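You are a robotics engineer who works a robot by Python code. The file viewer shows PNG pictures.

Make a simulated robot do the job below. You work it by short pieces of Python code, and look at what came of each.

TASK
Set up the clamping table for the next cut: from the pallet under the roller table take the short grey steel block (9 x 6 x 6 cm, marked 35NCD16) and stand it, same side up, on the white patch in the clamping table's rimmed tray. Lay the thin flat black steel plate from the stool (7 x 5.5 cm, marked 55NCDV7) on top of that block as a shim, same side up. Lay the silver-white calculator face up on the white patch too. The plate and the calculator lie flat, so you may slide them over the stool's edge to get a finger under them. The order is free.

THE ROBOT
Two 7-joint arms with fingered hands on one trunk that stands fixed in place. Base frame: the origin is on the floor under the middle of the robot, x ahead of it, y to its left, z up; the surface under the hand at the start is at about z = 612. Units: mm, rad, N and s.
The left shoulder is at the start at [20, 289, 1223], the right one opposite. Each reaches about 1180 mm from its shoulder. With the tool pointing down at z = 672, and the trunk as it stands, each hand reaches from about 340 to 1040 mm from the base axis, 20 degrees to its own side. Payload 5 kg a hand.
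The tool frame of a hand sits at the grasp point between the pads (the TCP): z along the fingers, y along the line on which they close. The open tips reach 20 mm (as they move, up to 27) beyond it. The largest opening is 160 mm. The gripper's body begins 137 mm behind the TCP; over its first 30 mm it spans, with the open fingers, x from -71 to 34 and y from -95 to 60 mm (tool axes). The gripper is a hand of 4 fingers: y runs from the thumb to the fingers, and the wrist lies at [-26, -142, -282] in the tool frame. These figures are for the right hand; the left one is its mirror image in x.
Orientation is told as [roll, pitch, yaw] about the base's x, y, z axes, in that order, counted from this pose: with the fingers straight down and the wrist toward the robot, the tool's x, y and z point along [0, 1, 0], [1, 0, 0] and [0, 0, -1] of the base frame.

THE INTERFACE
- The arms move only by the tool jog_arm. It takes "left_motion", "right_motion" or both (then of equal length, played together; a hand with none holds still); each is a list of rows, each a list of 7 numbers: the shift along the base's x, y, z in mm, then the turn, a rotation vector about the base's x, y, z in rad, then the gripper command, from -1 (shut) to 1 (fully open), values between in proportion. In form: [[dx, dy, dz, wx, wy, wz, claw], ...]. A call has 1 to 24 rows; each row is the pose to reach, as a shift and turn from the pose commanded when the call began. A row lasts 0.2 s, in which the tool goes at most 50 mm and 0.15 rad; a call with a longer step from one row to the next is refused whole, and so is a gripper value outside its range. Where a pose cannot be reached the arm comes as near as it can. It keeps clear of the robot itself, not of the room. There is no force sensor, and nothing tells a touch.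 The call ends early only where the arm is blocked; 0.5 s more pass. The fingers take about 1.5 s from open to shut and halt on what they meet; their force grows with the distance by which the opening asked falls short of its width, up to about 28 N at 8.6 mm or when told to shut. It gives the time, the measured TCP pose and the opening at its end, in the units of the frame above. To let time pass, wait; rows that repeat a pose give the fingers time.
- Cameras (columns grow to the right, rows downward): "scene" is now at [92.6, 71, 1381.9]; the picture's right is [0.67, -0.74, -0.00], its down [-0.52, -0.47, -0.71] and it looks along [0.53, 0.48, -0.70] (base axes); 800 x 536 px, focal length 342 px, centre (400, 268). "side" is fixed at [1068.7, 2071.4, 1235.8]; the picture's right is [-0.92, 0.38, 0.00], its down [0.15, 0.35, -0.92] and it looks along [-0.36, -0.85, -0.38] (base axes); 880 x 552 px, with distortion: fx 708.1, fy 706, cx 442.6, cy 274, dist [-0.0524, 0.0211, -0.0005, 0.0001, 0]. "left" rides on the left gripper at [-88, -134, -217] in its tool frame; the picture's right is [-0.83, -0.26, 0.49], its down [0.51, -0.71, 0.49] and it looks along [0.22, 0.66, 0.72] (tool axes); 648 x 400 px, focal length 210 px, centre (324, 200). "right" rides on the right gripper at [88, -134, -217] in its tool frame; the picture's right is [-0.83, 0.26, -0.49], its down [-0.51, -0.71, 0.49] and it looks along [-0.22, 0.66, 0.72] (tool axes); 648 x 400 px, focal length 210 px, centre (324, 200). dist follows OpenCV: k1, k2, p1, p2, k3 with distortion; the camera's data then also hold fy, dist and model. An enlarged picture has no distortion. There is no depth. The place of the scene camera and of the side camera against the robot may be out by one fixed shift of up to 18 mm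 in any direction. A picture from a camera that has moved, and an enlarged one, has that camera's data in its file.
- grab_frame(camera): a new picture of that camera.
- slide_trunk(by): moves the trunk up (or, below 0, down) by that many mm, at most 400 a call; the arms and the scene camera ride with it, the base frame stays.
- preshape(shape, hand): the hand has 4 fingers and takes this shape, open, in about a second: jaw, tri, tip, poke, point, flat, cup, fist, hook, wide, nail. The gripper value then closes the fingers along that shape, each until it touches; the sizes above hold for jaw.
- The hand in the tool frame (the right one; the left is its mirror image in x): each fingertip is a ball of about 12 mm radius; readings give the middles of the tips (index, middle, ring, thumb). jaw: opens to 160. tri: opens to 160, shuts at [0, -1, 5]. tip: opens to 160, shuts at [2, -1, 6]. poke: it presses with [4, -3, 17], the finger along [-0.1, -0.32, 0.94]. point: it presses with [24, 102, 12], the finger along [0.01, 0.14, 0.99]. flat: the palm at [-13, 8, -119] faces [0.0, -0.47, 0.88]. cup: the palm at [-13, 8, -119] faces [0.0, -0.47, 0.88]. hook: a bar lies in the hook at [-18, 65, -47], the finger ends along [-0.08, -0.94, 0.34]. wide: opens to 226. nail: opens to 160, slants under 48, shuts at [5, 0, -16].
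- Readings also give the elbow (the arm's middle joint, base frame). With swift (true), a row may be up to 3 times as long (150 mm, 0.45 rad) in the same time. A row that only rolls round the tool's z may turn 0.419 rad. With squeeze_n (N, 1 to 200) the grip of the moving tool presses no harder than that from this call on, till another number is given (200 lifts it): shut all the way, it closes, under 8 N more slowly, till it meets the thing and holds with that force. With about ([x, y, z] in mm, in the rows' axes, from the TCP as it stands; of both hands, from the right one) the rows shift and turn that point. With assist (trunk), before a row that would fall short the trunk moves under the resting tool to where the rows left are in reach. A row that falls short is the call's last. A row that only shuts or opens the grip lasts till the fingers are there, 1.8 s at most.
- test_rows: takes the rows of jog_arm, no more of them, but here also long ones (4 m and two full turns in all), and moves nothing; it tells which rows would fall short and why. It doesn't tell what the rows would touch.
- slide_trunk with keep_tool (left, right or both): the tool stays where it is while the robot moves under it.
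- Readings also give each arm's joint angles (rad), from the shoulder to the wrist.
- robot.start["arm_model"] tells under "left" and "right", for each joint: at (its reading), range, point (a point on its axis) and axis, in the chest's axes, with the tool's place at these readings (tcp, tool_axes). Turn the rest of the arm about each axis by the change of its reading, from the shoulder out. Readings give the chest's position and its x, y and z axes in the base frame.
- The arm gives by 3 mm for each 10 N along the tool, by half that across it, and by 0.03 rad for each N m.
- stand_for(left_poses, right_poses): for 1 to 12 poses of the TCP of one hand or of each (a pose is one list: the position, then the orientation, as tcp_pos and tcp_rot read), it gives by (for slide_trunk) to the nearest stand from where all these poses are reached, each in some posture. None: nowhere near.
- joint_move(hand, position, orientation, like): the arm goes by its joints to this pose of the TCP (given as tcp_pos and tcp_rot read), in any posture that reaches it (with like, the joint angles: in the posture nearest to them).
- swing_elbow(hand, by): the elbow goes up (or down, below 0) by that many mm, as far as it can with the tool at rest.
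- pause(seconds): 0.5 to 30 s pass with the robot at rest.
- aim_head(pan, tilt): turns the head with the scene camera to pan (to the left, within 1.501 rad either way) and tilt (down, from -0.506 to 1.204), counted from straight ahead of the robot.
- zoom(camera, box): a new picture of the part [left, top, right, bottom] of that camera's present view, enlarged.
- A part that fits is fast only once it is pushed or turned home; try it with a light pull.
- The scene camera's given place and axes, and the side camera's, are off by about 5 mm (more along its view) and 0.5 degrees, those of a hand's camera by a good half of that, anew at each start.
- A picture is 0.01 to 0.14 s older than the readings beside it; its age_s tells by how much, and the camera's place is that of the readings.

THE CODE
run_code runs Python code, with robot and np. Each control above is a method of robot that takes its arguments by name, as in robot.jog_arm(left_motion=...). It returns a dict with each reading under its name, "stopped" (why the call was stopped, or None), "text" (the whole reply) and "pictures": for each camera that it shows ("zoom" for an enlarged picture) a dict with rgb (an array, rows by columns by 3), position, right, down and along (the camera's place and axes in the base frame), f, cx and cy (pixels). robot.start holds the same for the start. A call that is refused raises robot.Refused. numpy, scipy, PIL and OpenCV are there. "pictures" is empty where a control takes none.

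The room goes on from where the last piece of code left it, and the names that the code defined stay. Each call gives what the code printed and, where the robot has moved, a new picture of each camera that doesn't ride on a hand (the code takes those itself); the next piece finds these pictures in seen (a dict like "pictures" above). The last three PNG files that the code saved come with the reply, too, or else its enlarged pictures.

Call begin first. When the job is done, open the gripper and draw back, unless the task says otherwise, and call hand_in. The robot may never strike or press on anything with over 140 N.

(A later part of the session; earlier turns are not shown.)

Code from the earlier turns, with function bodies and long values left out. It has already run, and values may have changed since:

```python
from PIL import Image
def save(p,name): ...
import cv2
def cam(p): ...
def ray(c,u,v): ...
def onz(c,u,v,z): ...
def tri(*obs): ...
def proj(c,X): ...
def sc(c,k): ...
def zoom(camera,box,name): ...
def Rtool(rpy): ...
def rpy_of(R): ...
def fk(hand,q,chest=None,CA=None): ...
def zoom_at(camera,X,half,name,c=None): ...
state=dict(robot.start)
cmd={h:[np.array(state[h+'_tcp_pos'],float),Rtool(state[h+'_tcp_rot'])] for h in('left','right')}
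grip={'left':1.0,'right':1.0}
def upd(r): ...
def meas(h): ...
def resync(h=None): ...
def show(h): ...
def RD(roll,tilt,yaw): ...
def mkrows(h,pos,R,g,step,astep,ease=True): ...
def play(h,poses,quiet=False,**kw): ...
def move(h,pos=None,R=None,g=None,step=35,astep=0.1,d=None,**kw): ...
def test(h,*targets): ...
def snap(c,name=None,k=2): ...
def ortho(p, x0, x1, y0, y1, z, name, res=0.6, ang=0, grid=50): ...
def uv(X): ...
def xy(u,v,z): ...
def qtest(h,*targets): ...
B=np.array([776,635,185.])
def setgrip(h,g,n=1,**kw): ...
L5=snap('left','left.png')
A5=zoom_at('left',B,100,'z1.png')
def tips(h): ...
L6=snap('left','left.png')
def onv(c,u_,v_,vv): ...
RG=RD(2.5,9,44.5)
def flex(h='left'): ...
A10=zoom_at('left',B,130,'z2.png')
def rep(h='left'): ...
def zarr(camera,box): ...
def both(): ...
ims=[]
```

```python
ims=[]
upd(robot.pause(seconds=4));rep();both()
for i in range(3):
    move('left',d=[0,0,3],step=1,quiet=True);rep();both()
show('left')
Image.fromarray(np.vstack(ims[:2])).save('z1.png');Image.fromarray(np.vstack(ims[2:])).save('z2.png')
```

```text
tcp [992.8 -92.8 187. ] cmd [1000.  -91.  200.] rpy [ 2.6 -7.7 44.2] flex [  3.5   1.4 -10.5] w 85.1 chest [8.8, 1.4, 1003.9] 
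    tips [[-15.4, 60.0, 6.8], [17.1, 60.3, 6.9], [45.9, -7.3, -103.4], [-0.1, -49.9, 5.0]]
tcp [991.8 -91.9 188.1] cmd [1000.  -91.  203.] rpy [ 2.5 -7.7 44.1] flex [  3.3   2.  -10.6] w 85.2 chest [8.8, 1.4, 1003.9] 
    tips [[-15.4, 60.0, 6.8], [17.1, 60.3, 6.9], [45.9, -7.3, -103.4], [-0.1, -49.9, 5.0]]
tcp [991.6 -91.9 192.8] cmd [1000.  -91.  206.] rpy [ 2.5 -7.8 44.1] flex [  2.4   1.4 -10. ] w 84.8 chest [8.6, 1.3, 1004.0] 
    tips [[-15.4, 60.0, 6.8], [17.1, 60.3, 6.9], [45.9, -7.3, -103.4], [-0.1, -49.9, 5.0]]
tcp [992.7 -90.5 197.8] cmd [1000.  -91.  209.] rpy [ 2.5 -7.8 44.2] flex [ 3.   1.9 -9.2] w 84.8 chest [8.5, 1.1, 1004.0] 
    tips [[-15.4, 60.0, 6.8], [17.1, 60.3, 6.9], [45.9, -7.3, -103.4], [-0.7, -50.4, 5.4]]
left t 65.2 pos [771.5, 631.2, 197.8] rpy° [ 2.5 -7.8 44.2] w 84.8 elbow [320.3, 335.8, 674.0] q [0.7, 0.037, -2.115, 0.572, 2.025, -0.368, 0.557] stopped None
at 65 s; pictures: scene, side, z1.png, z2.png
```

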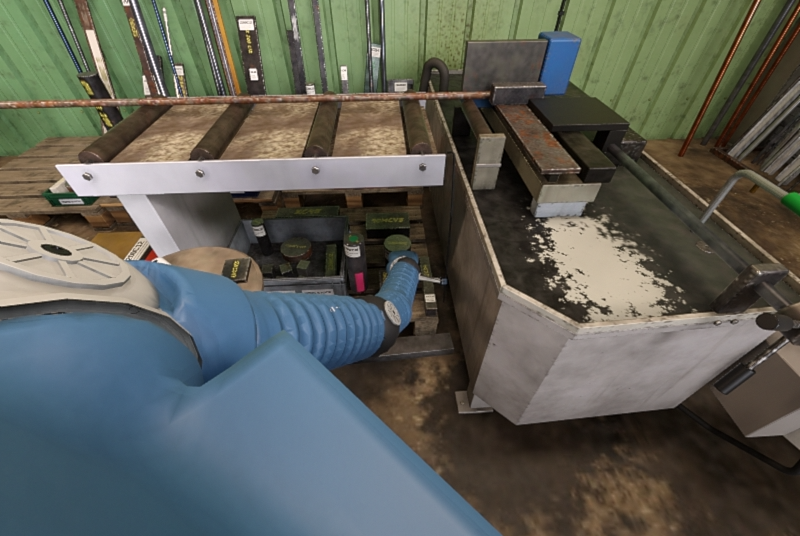

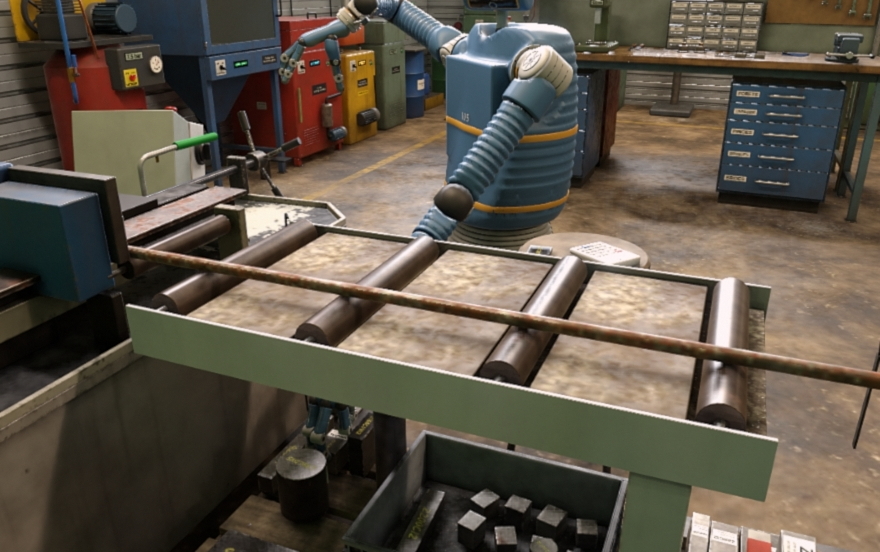

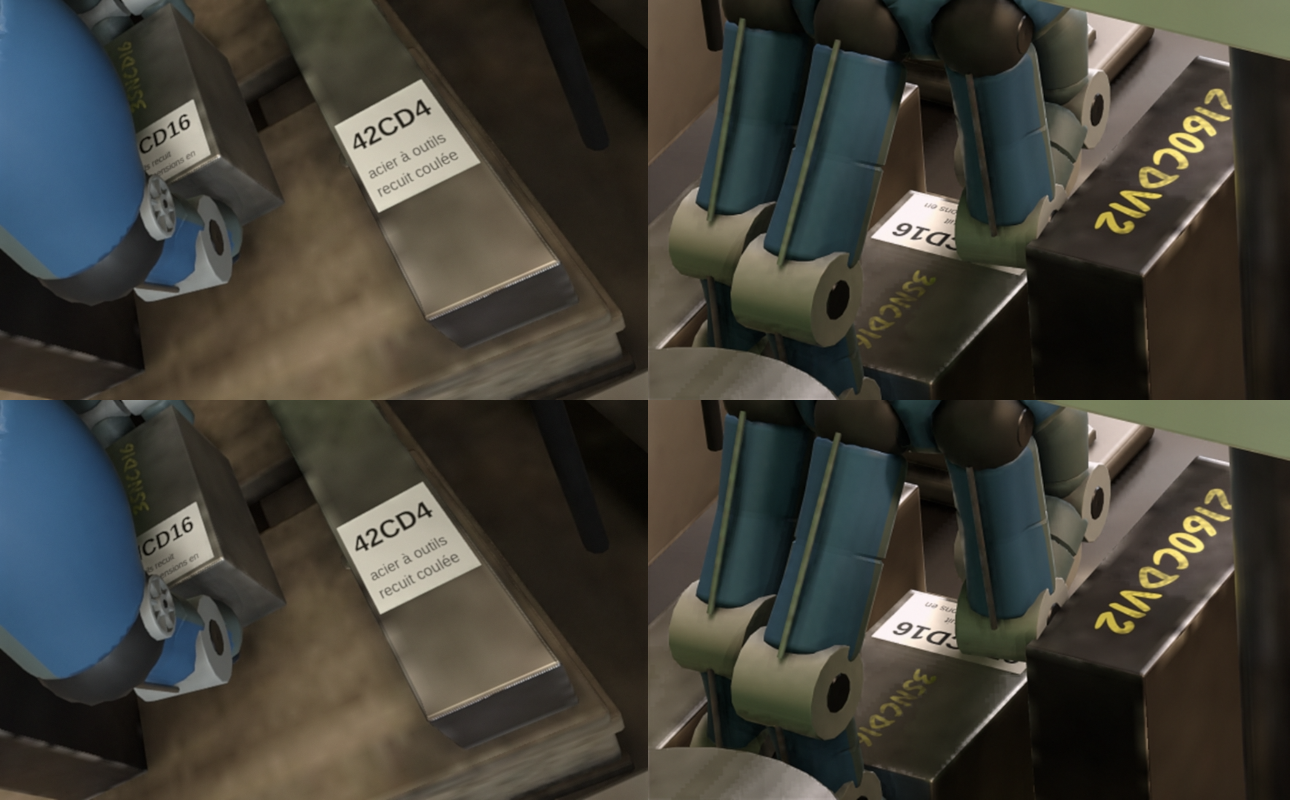

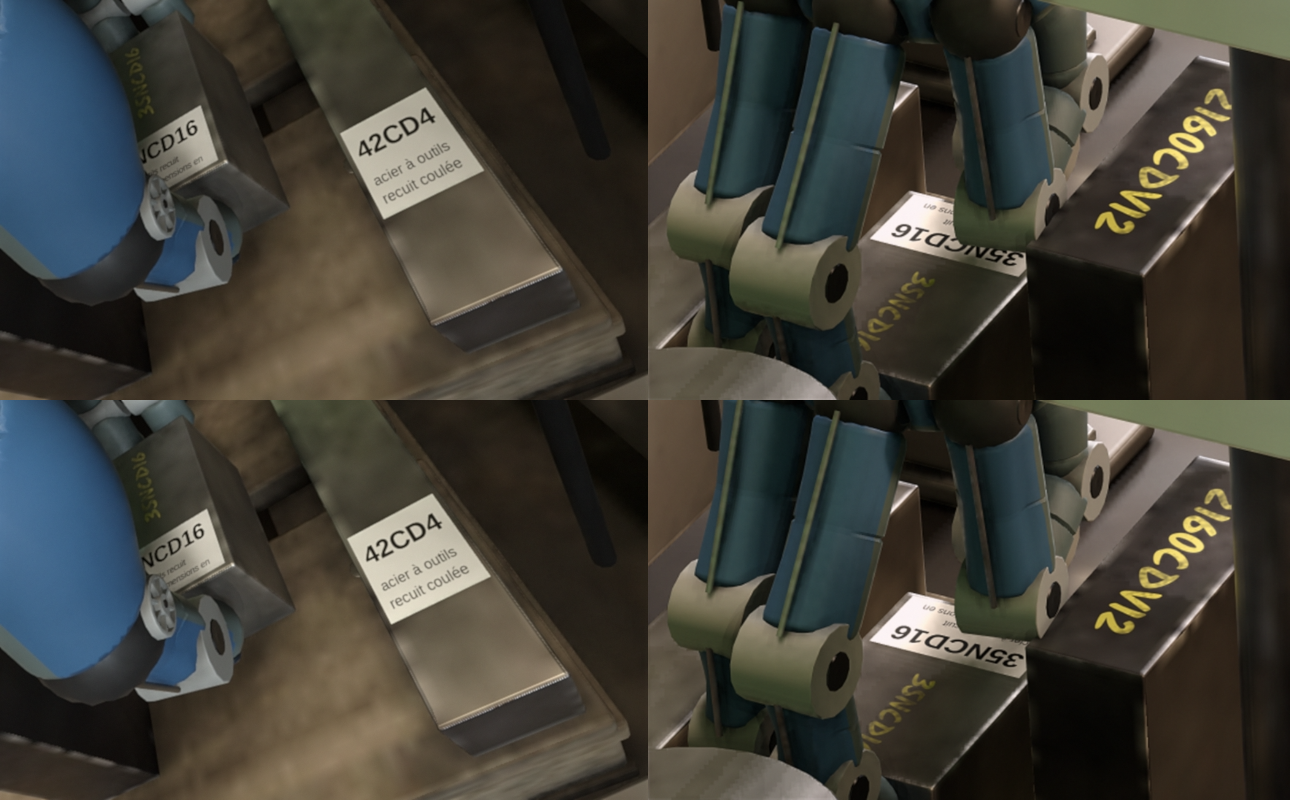

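```python
move('left',xy(993,-91,190),step=4);rep()
setgrip('left',0.45)
r=upd(robot.swing_elbow(hand='left',by=120));show('left');print(r['text'].split('\n')[0])
resync('left')
move('left',xy(993,-91,182),RG,step=6);rep()
A10=zoom_at('left',B,130,'z2.png')
ZK2=zoom('side',[290,390,390,455],'z3.png');
```

```text
left t 67.2 pos [774.4, 631.3, 194.4] rpy° [ 2.6 -7.6 44.5] w 87.0 elbow [326.9, 348.4, 683.3] q [0.723, 0.073, -2.121, 0.482, 1.916, -0.36, 0.679] stopped None
tcp [994.8 -92.5 194.4] cmd [993. -91. 190.] rpy [ 2.6 -7.6 44.5] flex [  2.5   2.9 -10.1] w 87.0 chest [5.8, -1.6, 1003.5] 
    tips [[-14.4, 60.6, 7.4], [16.4, 61.0, 6.3], [44.3, -7.6, -103.8], [0.9, -49.1, 4.2]]
g 0.45 w 113.8 [[-14.8, 70.8, 6.0], [15.8, 70.9, 5.0], [44.7, -10.9, -81.2], [0.2, -71.4, 3.3]] None
left t 72.4 pos [772.5, 628.2, 191.6] rpy° [ 2.6 -8.9 44.1] w 113.8 elbow [377.9, 341.9, 735.8] q [0.965, 0.056, -1.025, 0.511, -0.051, -0.08, 1.546] stopped None
clock: 72.4
left t 73.5 pos [774.3, 631.2, 183.3] rpy° [ 2.8 -9.1 44.3] w 113.8 elbow [362.3, 367.1, 724.3] q [0.923, 0.106, -1.037, 0.377, -0.047, -0.159, 1.566] stopped None
tcp [994.7 -92.5 183.3] cmd [993. -91. 182.] rpy [ 2.8 -9.1 44.3] flex [ 3.   2.  -9.2] w 113.8 chest [6.0, -0.7, 1004.4] 
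    tips [[-14.8, 70.8, 6.0], [15.8, 70.9, 5.0], [45.4, -11.1, -86.8], [0.2, -71.4, 3.3]]
at 73 s; pictures: scene, side, z2.png, z3.png
```

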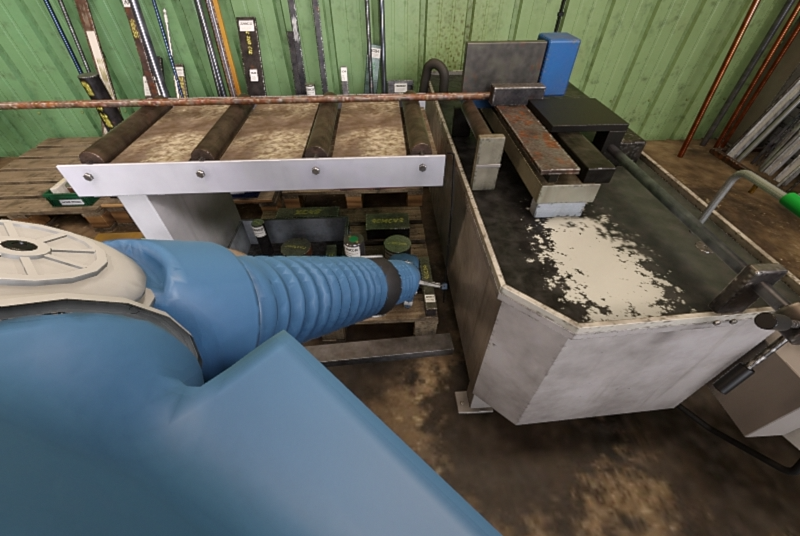

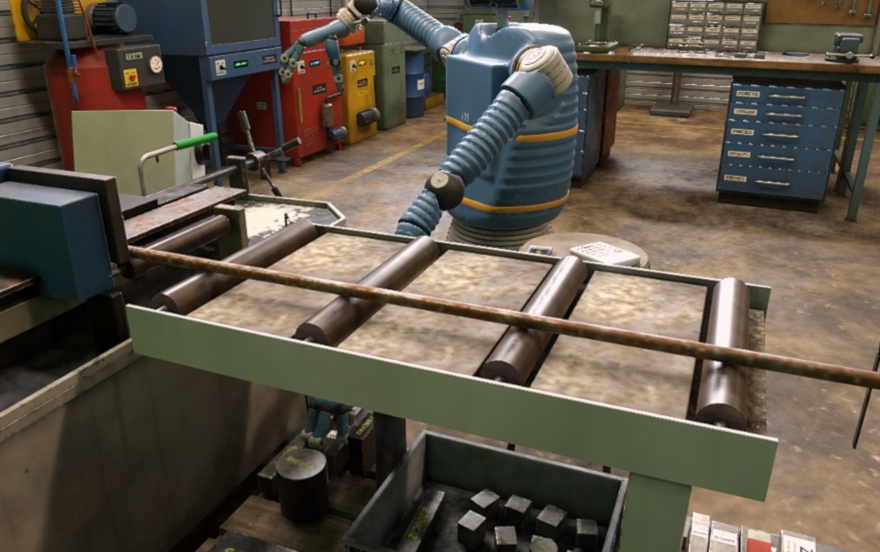

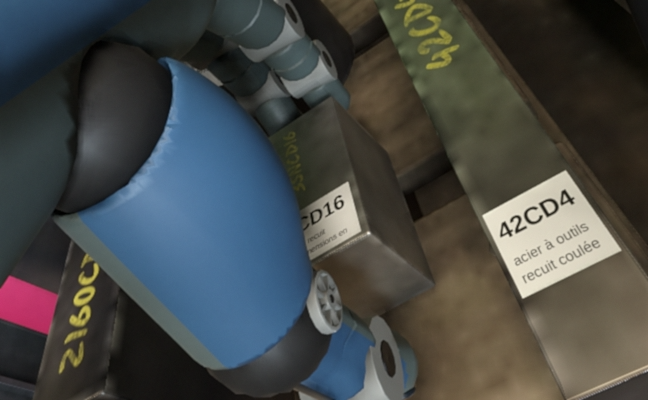

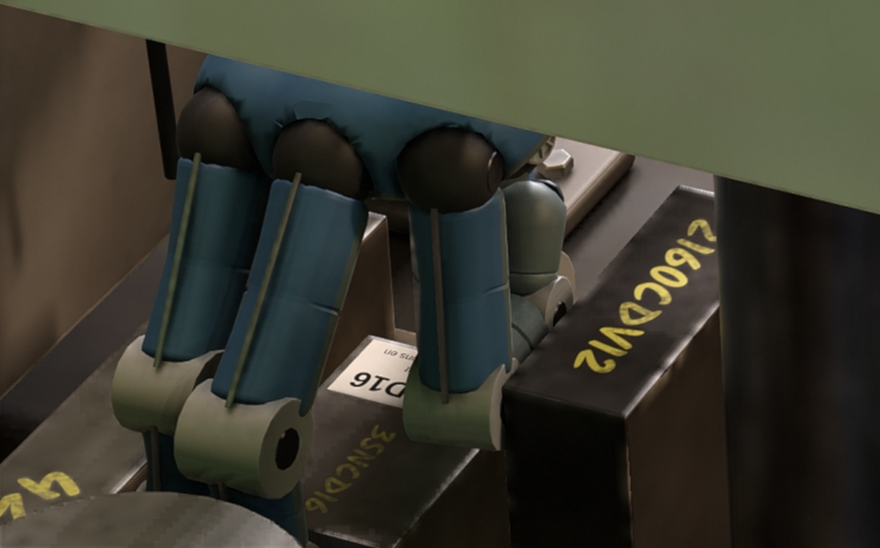

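```python
for k,p,z in [('FR',(334,95),200),('NR',(366,231),200),('NRb',(434,285),140)]: print(k,uv(onz(A10,*p,z)))
for p in [(990,690),(870,750),(745,797)]: print('front edge',uv(onz(L6,*p,140)))
for p in [(808,570),(640,660),(400,757),(315,797)]: print('front edge5',uv(onz(L5,*p,140)))
for p in [(372,183),(425,155),(388,217),(432,195)]: print('gap',uv(onz(A5,*p,140)))
move('left',xy(993,-94,181),RG,quiet=True)
setgrip('left',-1);setgrip('left',-1,n=2)
move('left',xy(985,-96,184),step=3,quiet=True)
move('left',xy(940,-97,184),step=5);rep()
A11=zoom_at('left',xy(950,-92,180),130,'z2.png')
ZK2=zoom('side',[290,390,390,455],'z3.png');
```

```text
FR [1047.  -118.1  200. ]
NR [ 957.9 -115.7  200. ]
NRb [ 955.8 -116.8  140. ]
front edge [ 875.7 -207.5  140. ]
front edge [ 868.2 -130.2  140. ]
front edge [866.4 -44.4 140. ]
front edge5 [ 880.5 -129.7  140. ]
front edge5 [867.9  71.3 140. ]
front edge5 [879.2 436.1 140. ]
front edge5 [877.6 597.7 140. ]
gap [1026.9 -121.6  140. ]
gap [1026.7 -167.   140. ]
gap [ 993.  -121.3  140. ]
gap [ 992.4 -156.8  140. ]
g -1 w 85.9 [[-15.2, 59.4, 5.1], [15.4, 60.6, 5.6], [44.5, -8.8, -98.0], [-0.5, -51.0, 5.2]] None
g -1 w 85.9 [[-15.2, 59.4, 5.1], [15.4, 60.6, 5.6], [45.0, -7.3, -102.6], [-0.5, -51.0, 5.2]] None
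left t 81.2 pos [737.7, 592.9, 181.7] rpy° [ 2.3 -8.7 44.6] w 86.0 elbow [379.4, 271.8, 734.1] q [0.956, -0.11, -1.133, 0.775, 0.007, 0.038, 1.637] stopped None
tcp [941.7 -94.2 181.7] cmd [940. -97. 184.] rpy [ 2.3 -8.7 44.6] flex [ 3.3  1.9 -7.7] w 86.0 chest [6.7, 0.5, 1002.8] 
    tips [[-14.6, 59.8, 6.0], [16.0, 59.4, 6.8], [45.0, -7.3, -102.6], [-0.2, -50.7, 4.1]]
at 81 s; pictures: scene, side, z2.png, z3.png
```

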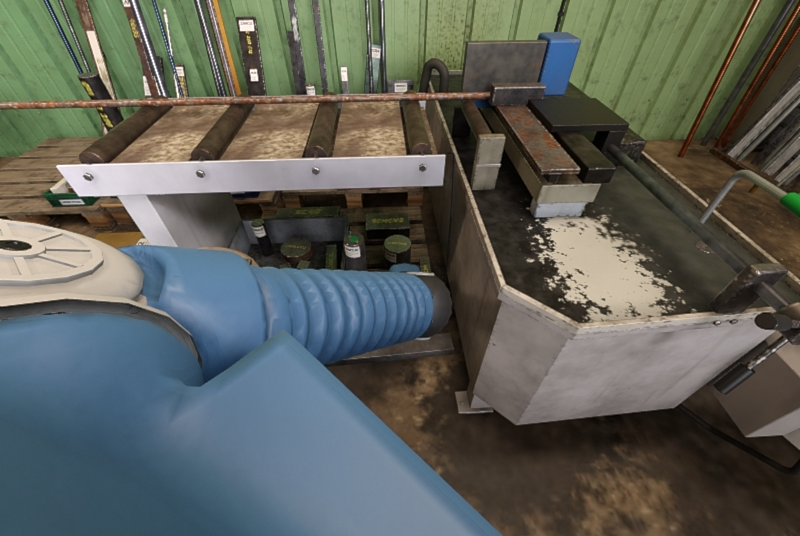

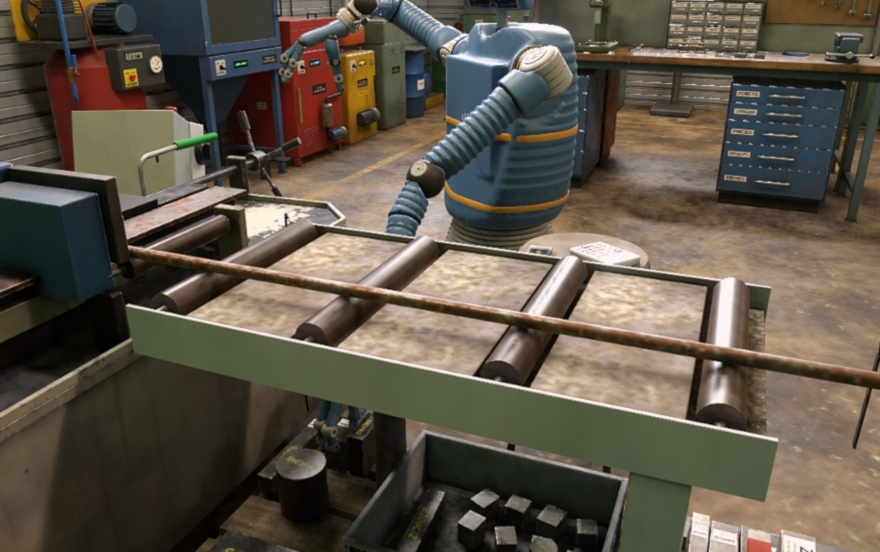

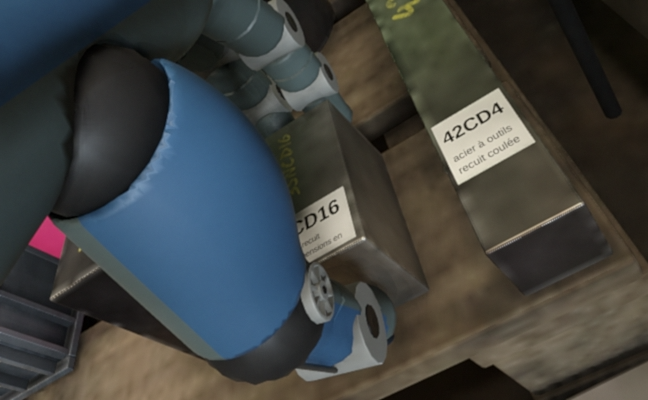

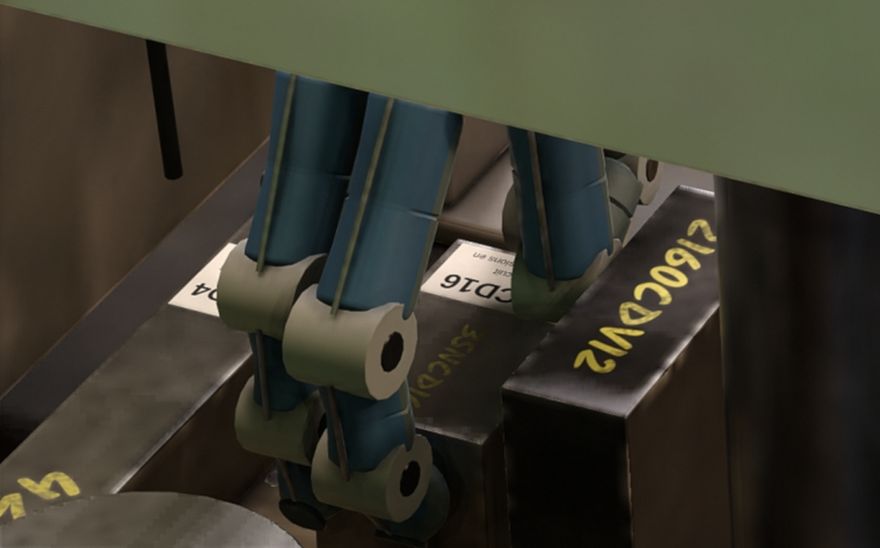

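```python
move('left',xy(941,-97,181),quiet=True)
setgrip('left',0.5)
move('left',xy(941,-99,300),step=15)
print('elbow uv',uv(state['left_elbow']))
r=upd(robot.swing_elbow(hand='left',by=150));show('left');print('elbow uv',uv(state['left_elbow']))
r=upd(robot.preshape(shape='jaw',hand='left'));grip['left']=1.0;print(r['left_fingertips'])
move('left',xy(900,-85,330),RD(0,5,44.5),step=20)
L7=snap('left','left.png')
A12=zoom_at('left',xy(940,-92,170),110,'z2.png')
```

```text
g 0.5 w 120.3 [[-15.3, 72.0, 5.8], [15.6, 71.6, 6.6], [45.2, -11.5, -84.4], [0.2, -73.1, 4.7]] None
left t 86.8 pos [739.0, 589.5, 297.8] rpy° [ 2.3 -8.9 44.7] w 120.2 elbow [430.7, 209.3, 836.0] q [1.23, -0.239, -0.984, 1.208, -0.147, 0.223, 1.593] stopped None
elbow uv [ 453.9 -152.6  836. ]
left t 89.5 pos [739.4, 589.7, 297.3] rpy° [ 2.5 -9.1 44.7] w 120.2 elbow [456.8, 360.7, 933.1] q [1.487, 0.145, -0.227, 1.201, 0.749, 0.44, -0.07] stopped None
elbow uv [578.6 -62.9 933.1]
[[-10.4, 87.2, 5.6], [20.7, 91.4, 6.7], [47.6, 87.0, 0.7], [0.0, -93.0, 3.9]]
left t 92.2 pos [699.8, 569.5, 327.5] rpy° [-0.3 -4.8 44.9] w 158.8 elbow [453.1, 395.1, 995.5] q [1.625, 0.23, -0.141, 1.417, 0.539, 0.492, 0.024] stopped None
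at 92 s; pictures: scene, side, left.png, z2.png
```

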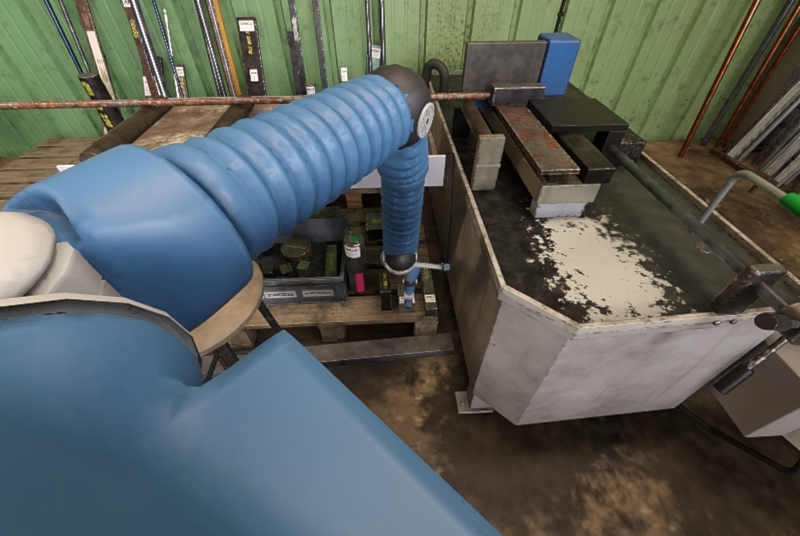

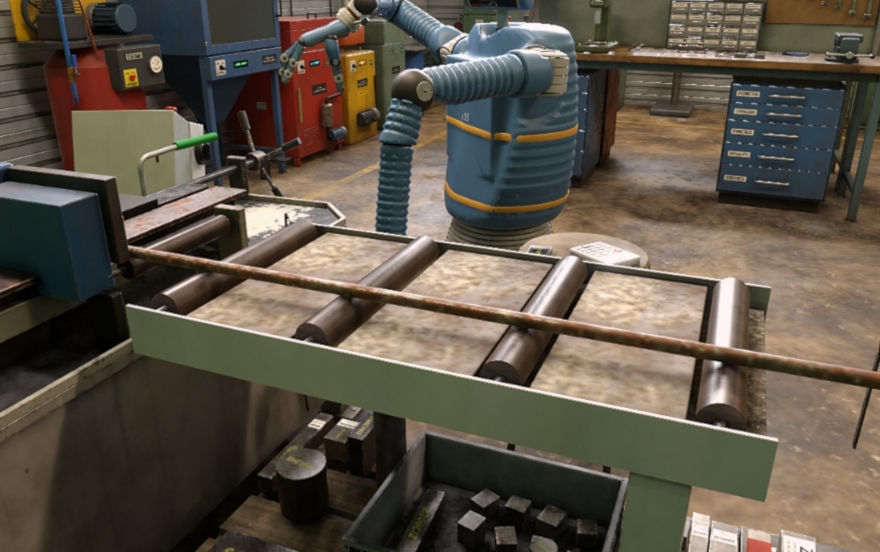

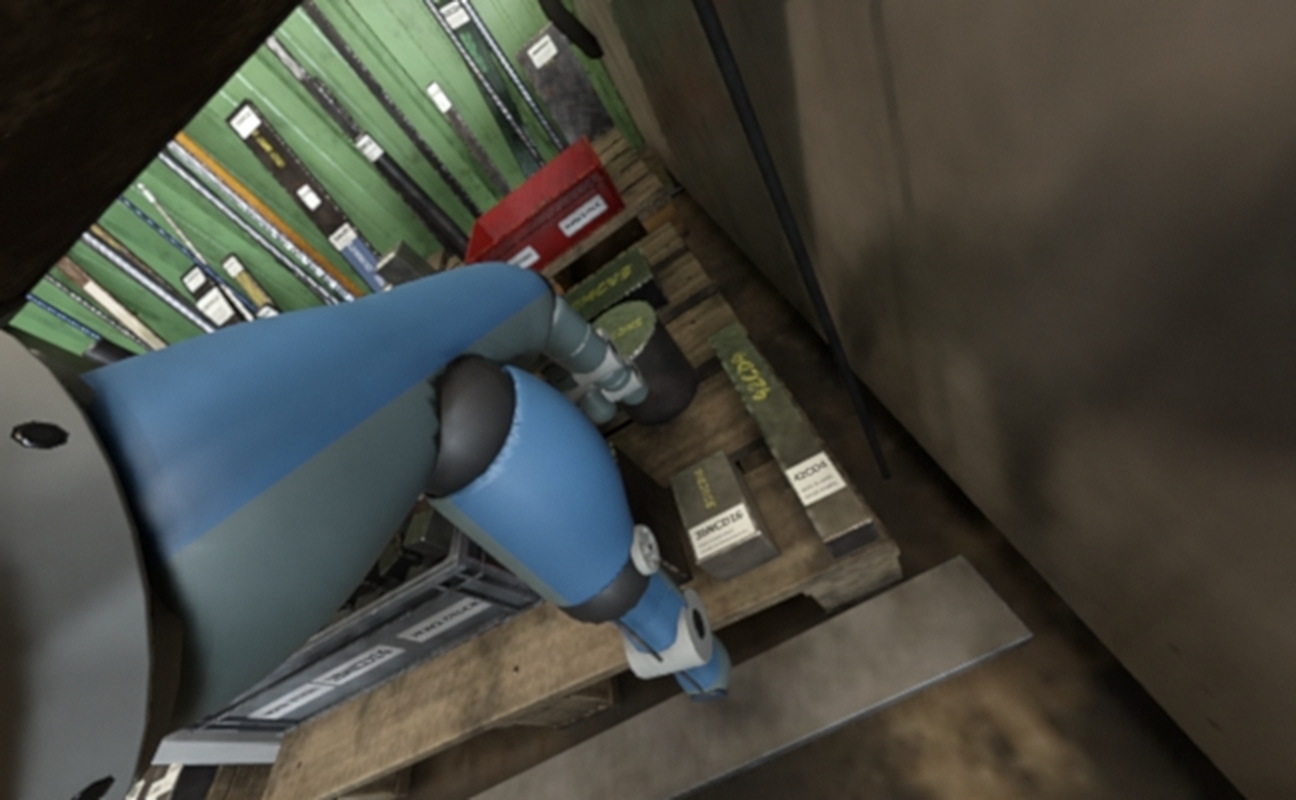

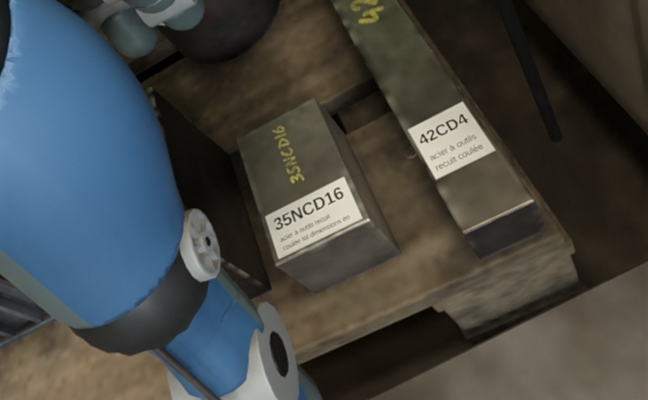

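```python
for k,p,z in [('FL',(237,139),200),('FR',(316,98),200),('NR',(369,220),200),('NL',(275,264),200),('NRb',(401,251),140),('NLb',(315,293),140),('edge',(440,285),140),('edge',(300,345),140)]: print(k,uv(onz(A12,*p,z)))
for g in [0.5,0.1,-0.25]: setgrip('left',g)
setgrip('left',0.1)
r=upd(robot.aim_head(pan=0.735,tilt=0.77))
zoom('scene',[370,255,450,325],'z1.png');
setgrip('left',0.55)
```

```text
FL [992.  -58.3 200. ]
FR [ 990.8 -118.8  200. ]
NR [ 901.8 -117.8  200. ]
NL [902.4 -57.8 200. ]
NRb [ 903.1 -118.5  140. ]
NLb [901.8 -57.4 140. ]
edge [ 876.2 -130.6  140. ]
edge [877.2 -37.4 140. ]
g 0.5 w 120.5 [[-10.2, 72.2, 6.5], [18.7, 71.8, 6.0], [48.4, 73.0, -0.6], [0.8, -73.6, 5.5]] None
g 0.1 w 86.9 [[-11.2, 54.4, 7.0], [19.3, 55.9, 5.7], [47.5, 57.1, 0.7], [0.4, -56.8, 4.7]] None
g -0.25 w 59.5 [[-11.6, 41.6, 6.0], [19.8, 42.1, 7.0], [47.7, 43.8, 0.7], [-0.1, -43.9, 5.2]] None
g 0.1 w 84.3 [[-10.5, 55.4, 5.7], [20.3, 56.2, 5.9], [47.5, 56.5, 0.6], [-0.7, -58.0, 5.1]] None
g 0.55 w 124.4 [[-10.9, 74.1, 6.1], [19.7, 74.0, 6.1], [47.8, 75.1, 0.4], [0.5, -75.9, 5.2]] None
at 100 s; pictures: scene, side, z1.png
```

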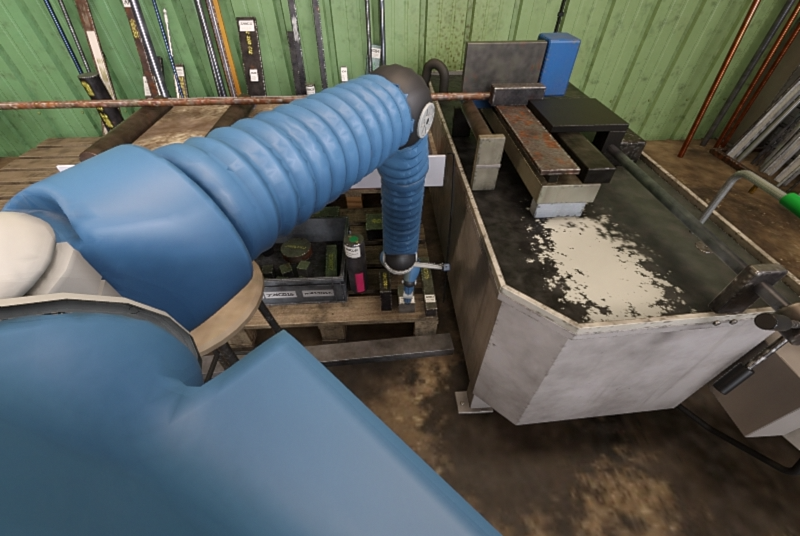

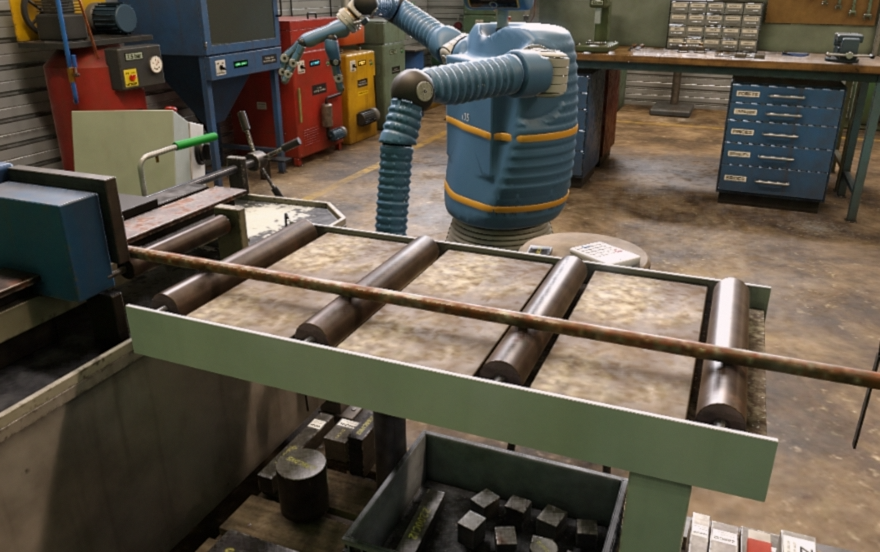

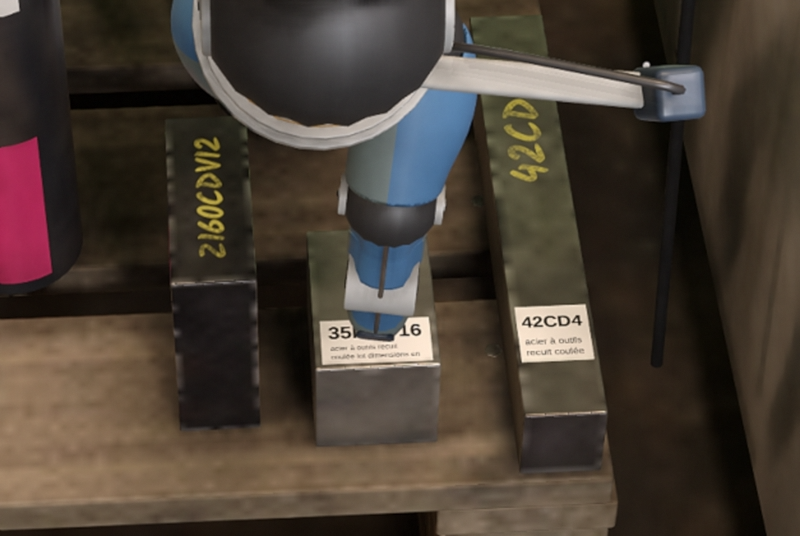

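```python
RJ=RD(0,0,38.5)
print(qtest('left',(xy(947,-100.6,280),RJ),(xy(947,-100.6,168),RJ)))
move('left',xy(947,-100.6,280),RJ,g=0.5,step=20,quiet=True)
move('left',xy(947,-100.6,215),RJ,step=15,quiet=True);rep()
print(np.array([uv(t) for t in tips('left')]))
A13=zoom_at('left',xy(947,-92,180),130,'z2.png')
ZK2=zoom('side',[290,390,390,455],'z3.png');
```

```text
every row is in reach
tcp [ 948.6 -100.3  212. ] cmd [ 947.  -100.6  215. ] rpy [-0.3 -0.1 39. ] flex [ 0.9  0.7 -9. ] w 121.1 chest [7.1, 0.1, 1003.4] 
    tips [[-11.0, 71.7, 7.3], [20.7, 72.4, 5.4], [47.7, 73.4, 0.1], [-0.3, -73.2, 5.0]]
[[1018.9 -118.2  204.9]
 [1022.6  -86.7  206.6]
 [1026.2  -59.9  211.8]
 [ 875.7  -93.7  206.9]]
at 104 s; pictures: scene, side, z2.png, z3.png
```

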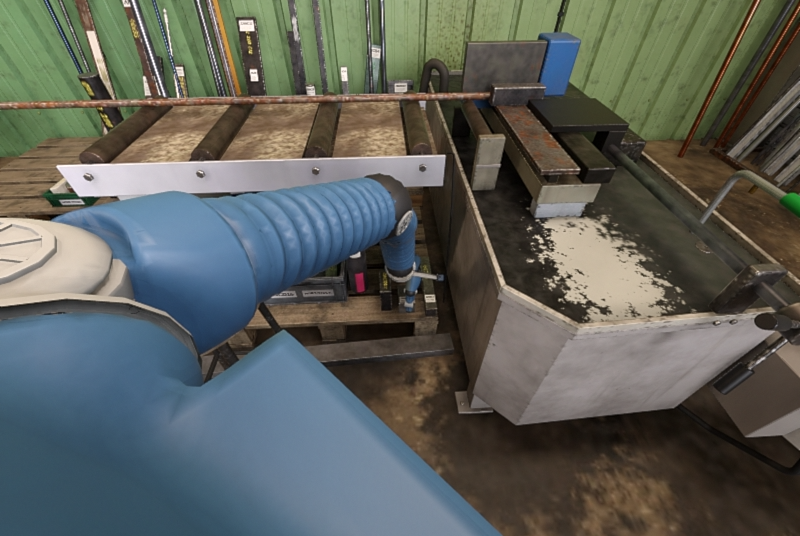

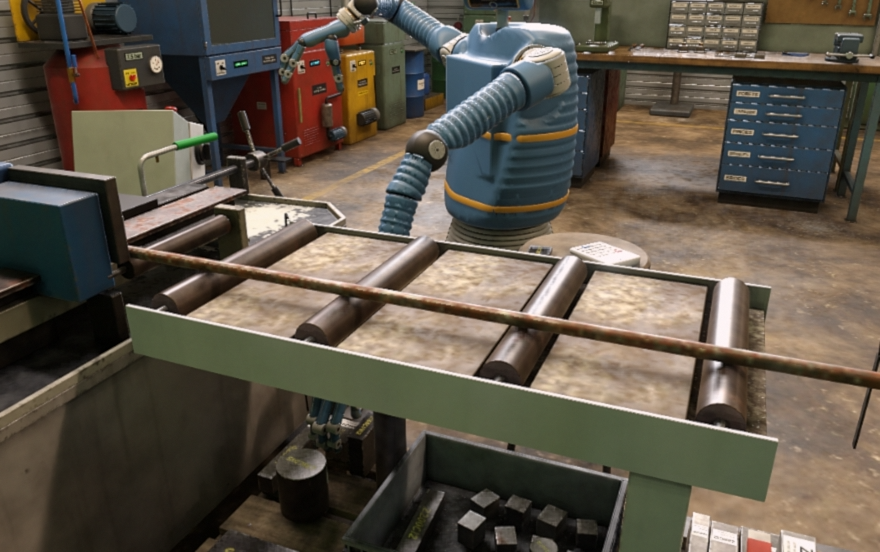

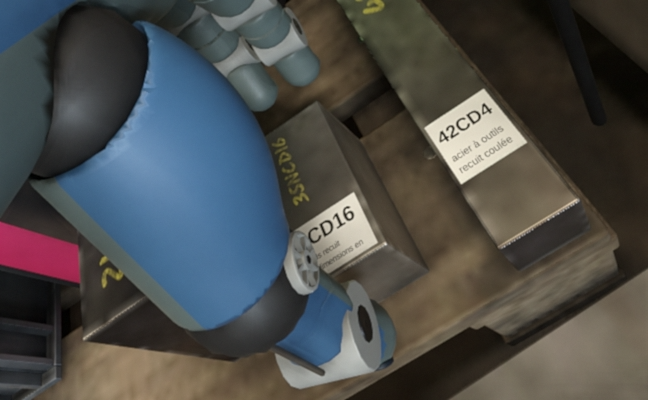

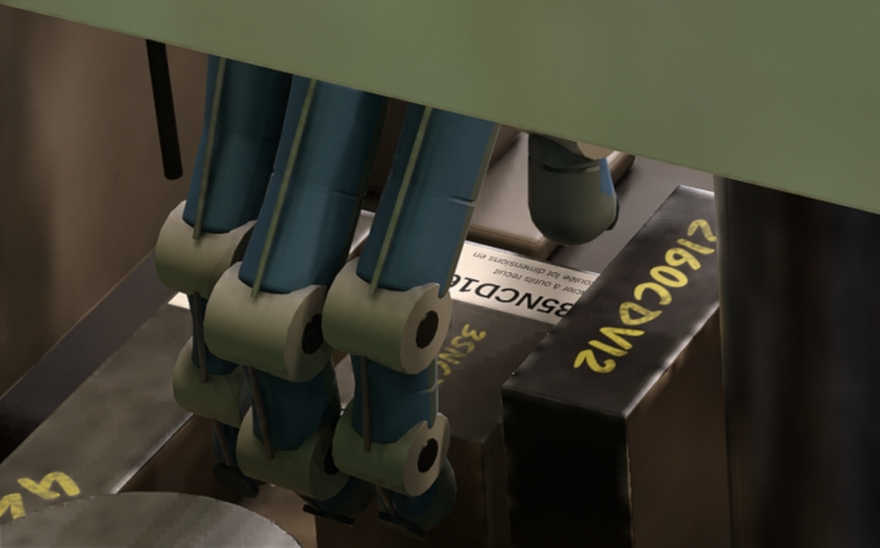

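```python
for k,p,z in [('FR',(317,101),200),('NR',(386,242),200),('NRb',(430,270),140)]: print(k,uv(onz(A13,*p,z)))
move('left',xy(946,-100.6,170),RJ,step=10,quiet=True);rep()
setgrip('left',-1);setgrip('left',-1,n=6);rep()
print(np.array([uv(t) for t in tips('left')]))
def both():
    a=zarr('left',[280,170,462,350])['rgb'];b=zarr('side',[305,405,385,455])['rgb']
    ims.append(np.hstack([a,cv2.resize(b,(642,400))]))
ims=[];both()
Image.fromarray(np.vstack(ims[:2])).save('z1.png')
```

```text
FR [ 991.1 -117.7  200. ]
NR [ 900.7 -117.9  200. ]
NRb [ 899.8 -118.5  140. ]
tcp [948.3 -98.4 166.9] cmd [ 946.  -100.6  170. ] rpy [-0.3 -0.1 39. ] flex [ 2.3  2.  -7.2] w 121.1 chest [7.0, 0.1, 1003.5] 
    tips [[-11.0, 71.7, 7.3], [20.7, 72.4, 5.4], [47.7, 73.4, 0.1], [-0.3, -73.2, 5.0]]
g -1 w 82.3 [[-10.0, 55.2, 6.2], [20.0, 53.3, 5.7], [47.7, 48.3, 0.0], [-1.0, -56.2, 5.0]] None
g -1 w 82.3 [[-10.0, 55.2, 6.2], [20.0, 53.3, 5.7], [47.7, 48.3, 0.0], [-0.4, -56.0, 5.4]] None
tcp [948.3 -98.1 166.7] cmd [ 946.  -100.6  170. ] rpy [-0.2  0.1 38.9] flex [ 2.2  1.8 -7.3] w 82.3 chest [7.2, 0.2, 1003.4] 
    tips [[-10.0, 55.2, 6.2], [20.0, 53.3, 5.7], [47.7, 48.3, 0.0], [-0.4, -56.0, 5.4]]
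[[1002.3 -113.5  160.5]
 [1003.3  -83.5  160.9]
 [1001.1  -55.4  166.5]
 [ 892.6  -93.1  161.4]]
at 110 s; pictures: scene, side, z1.png
```

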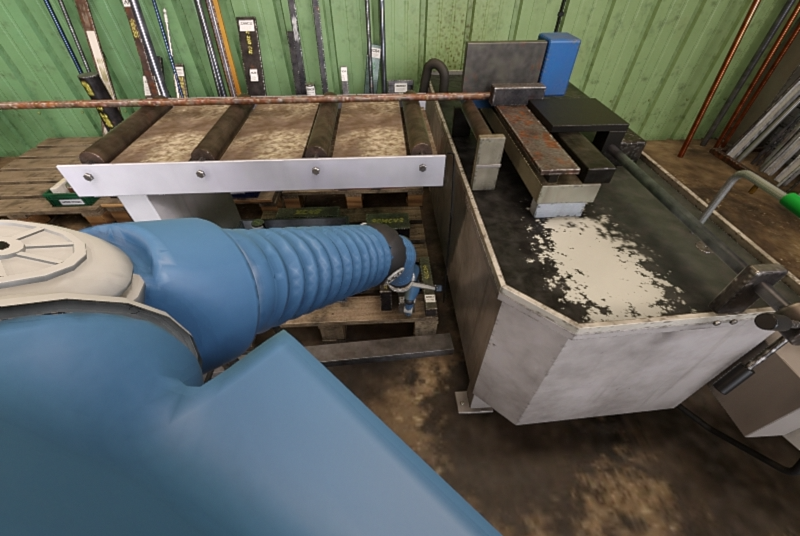

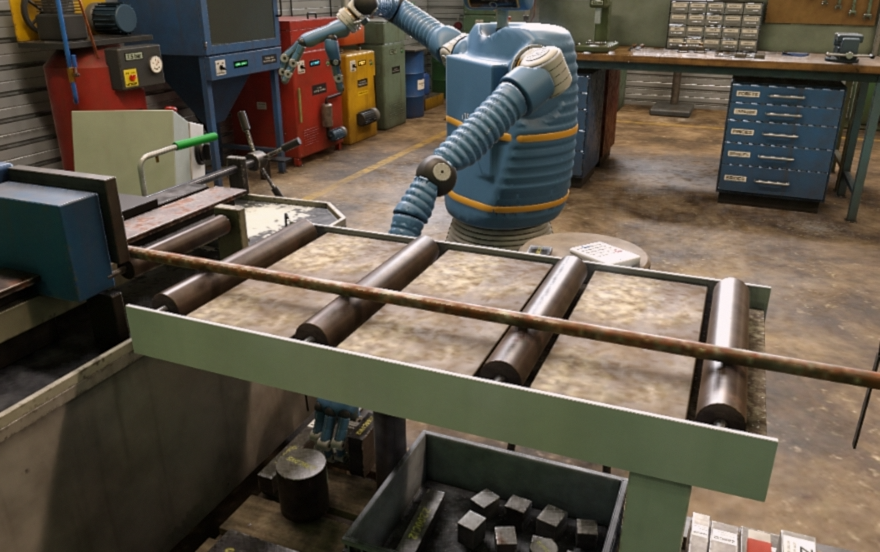

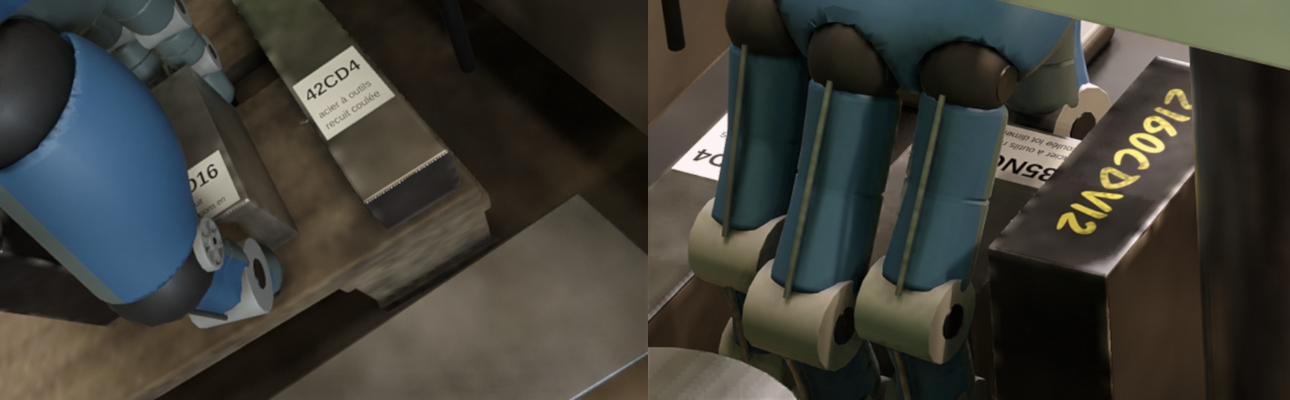

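```python
ims=[]
for d in [8,6,5,5]:
    move('left',d=[0,0,d],step=1.5,quiet=True);rep();both()
Image.fromarray(np.vstack(ims[:2])).save('z1.png');Image.fromarray(np.vstack(ims[2:])).save('z2.png')
```

```text
tcp [944.4 -95.7 166.9] cmd [ 946.  -100.6  178. ] rpy [-0.2  0.1 38.9] flex [ 1.9  2.5 -8. ] w 81.3 chest [8.4, 1.0, 1002.9] 
    tips [[-10.0, 55.2, 6.2], [19.3, 52.4, 5.4], [47.7, 48.3, 0.0], [-0.6, -56.3, 5.0]]
tcp [946.9 -96.7 173.5] cmd [ 946.  -100.6  184. ] rpy [-0.5 -0.1 39. ] flex [ 3.2  1.  -8.2] w 80.7 chest [8.6, 1.2, 1002.9] 
    tips [[-10.0, 55.2, 6.2], [19.3, 52.4, 5.4], [49.1, 48.0, -0.4], [-1.0, -57.1, 4.7]]
tcp [946.2 -99.4 187.6] cmd [ 946.  -100.6  189. ] rpy [-0.5 -0.2 38.9] flex [ 2.8  1.2 -6.5] w 80.8 chest [8.4, 1.0, 1002.9] 
    tips [[-11.0, 53.8, 5.9], [19.3, 52.4, 5.4], [48.8, 49.1, 0.5], [-1.0, -57.1, 4.7]]
tcp [947.  -99.9 191.5] cmd [ 946.  -100.6  194. ] rpy [-0.6 -0.3 38.9] flex [ 2.7  1.6 -8.1] w 80.8 chest [8.6, 1.1, 1002.9] 
    tips [[-11.0, 53.8, 5.9], [19.3, 52.4, 5.4], [48.8, 49.1, 0.5], [-1.0, -57.1, 4.7]]
at 117 s; pictures: scene, side, z1.png, z2.png
```

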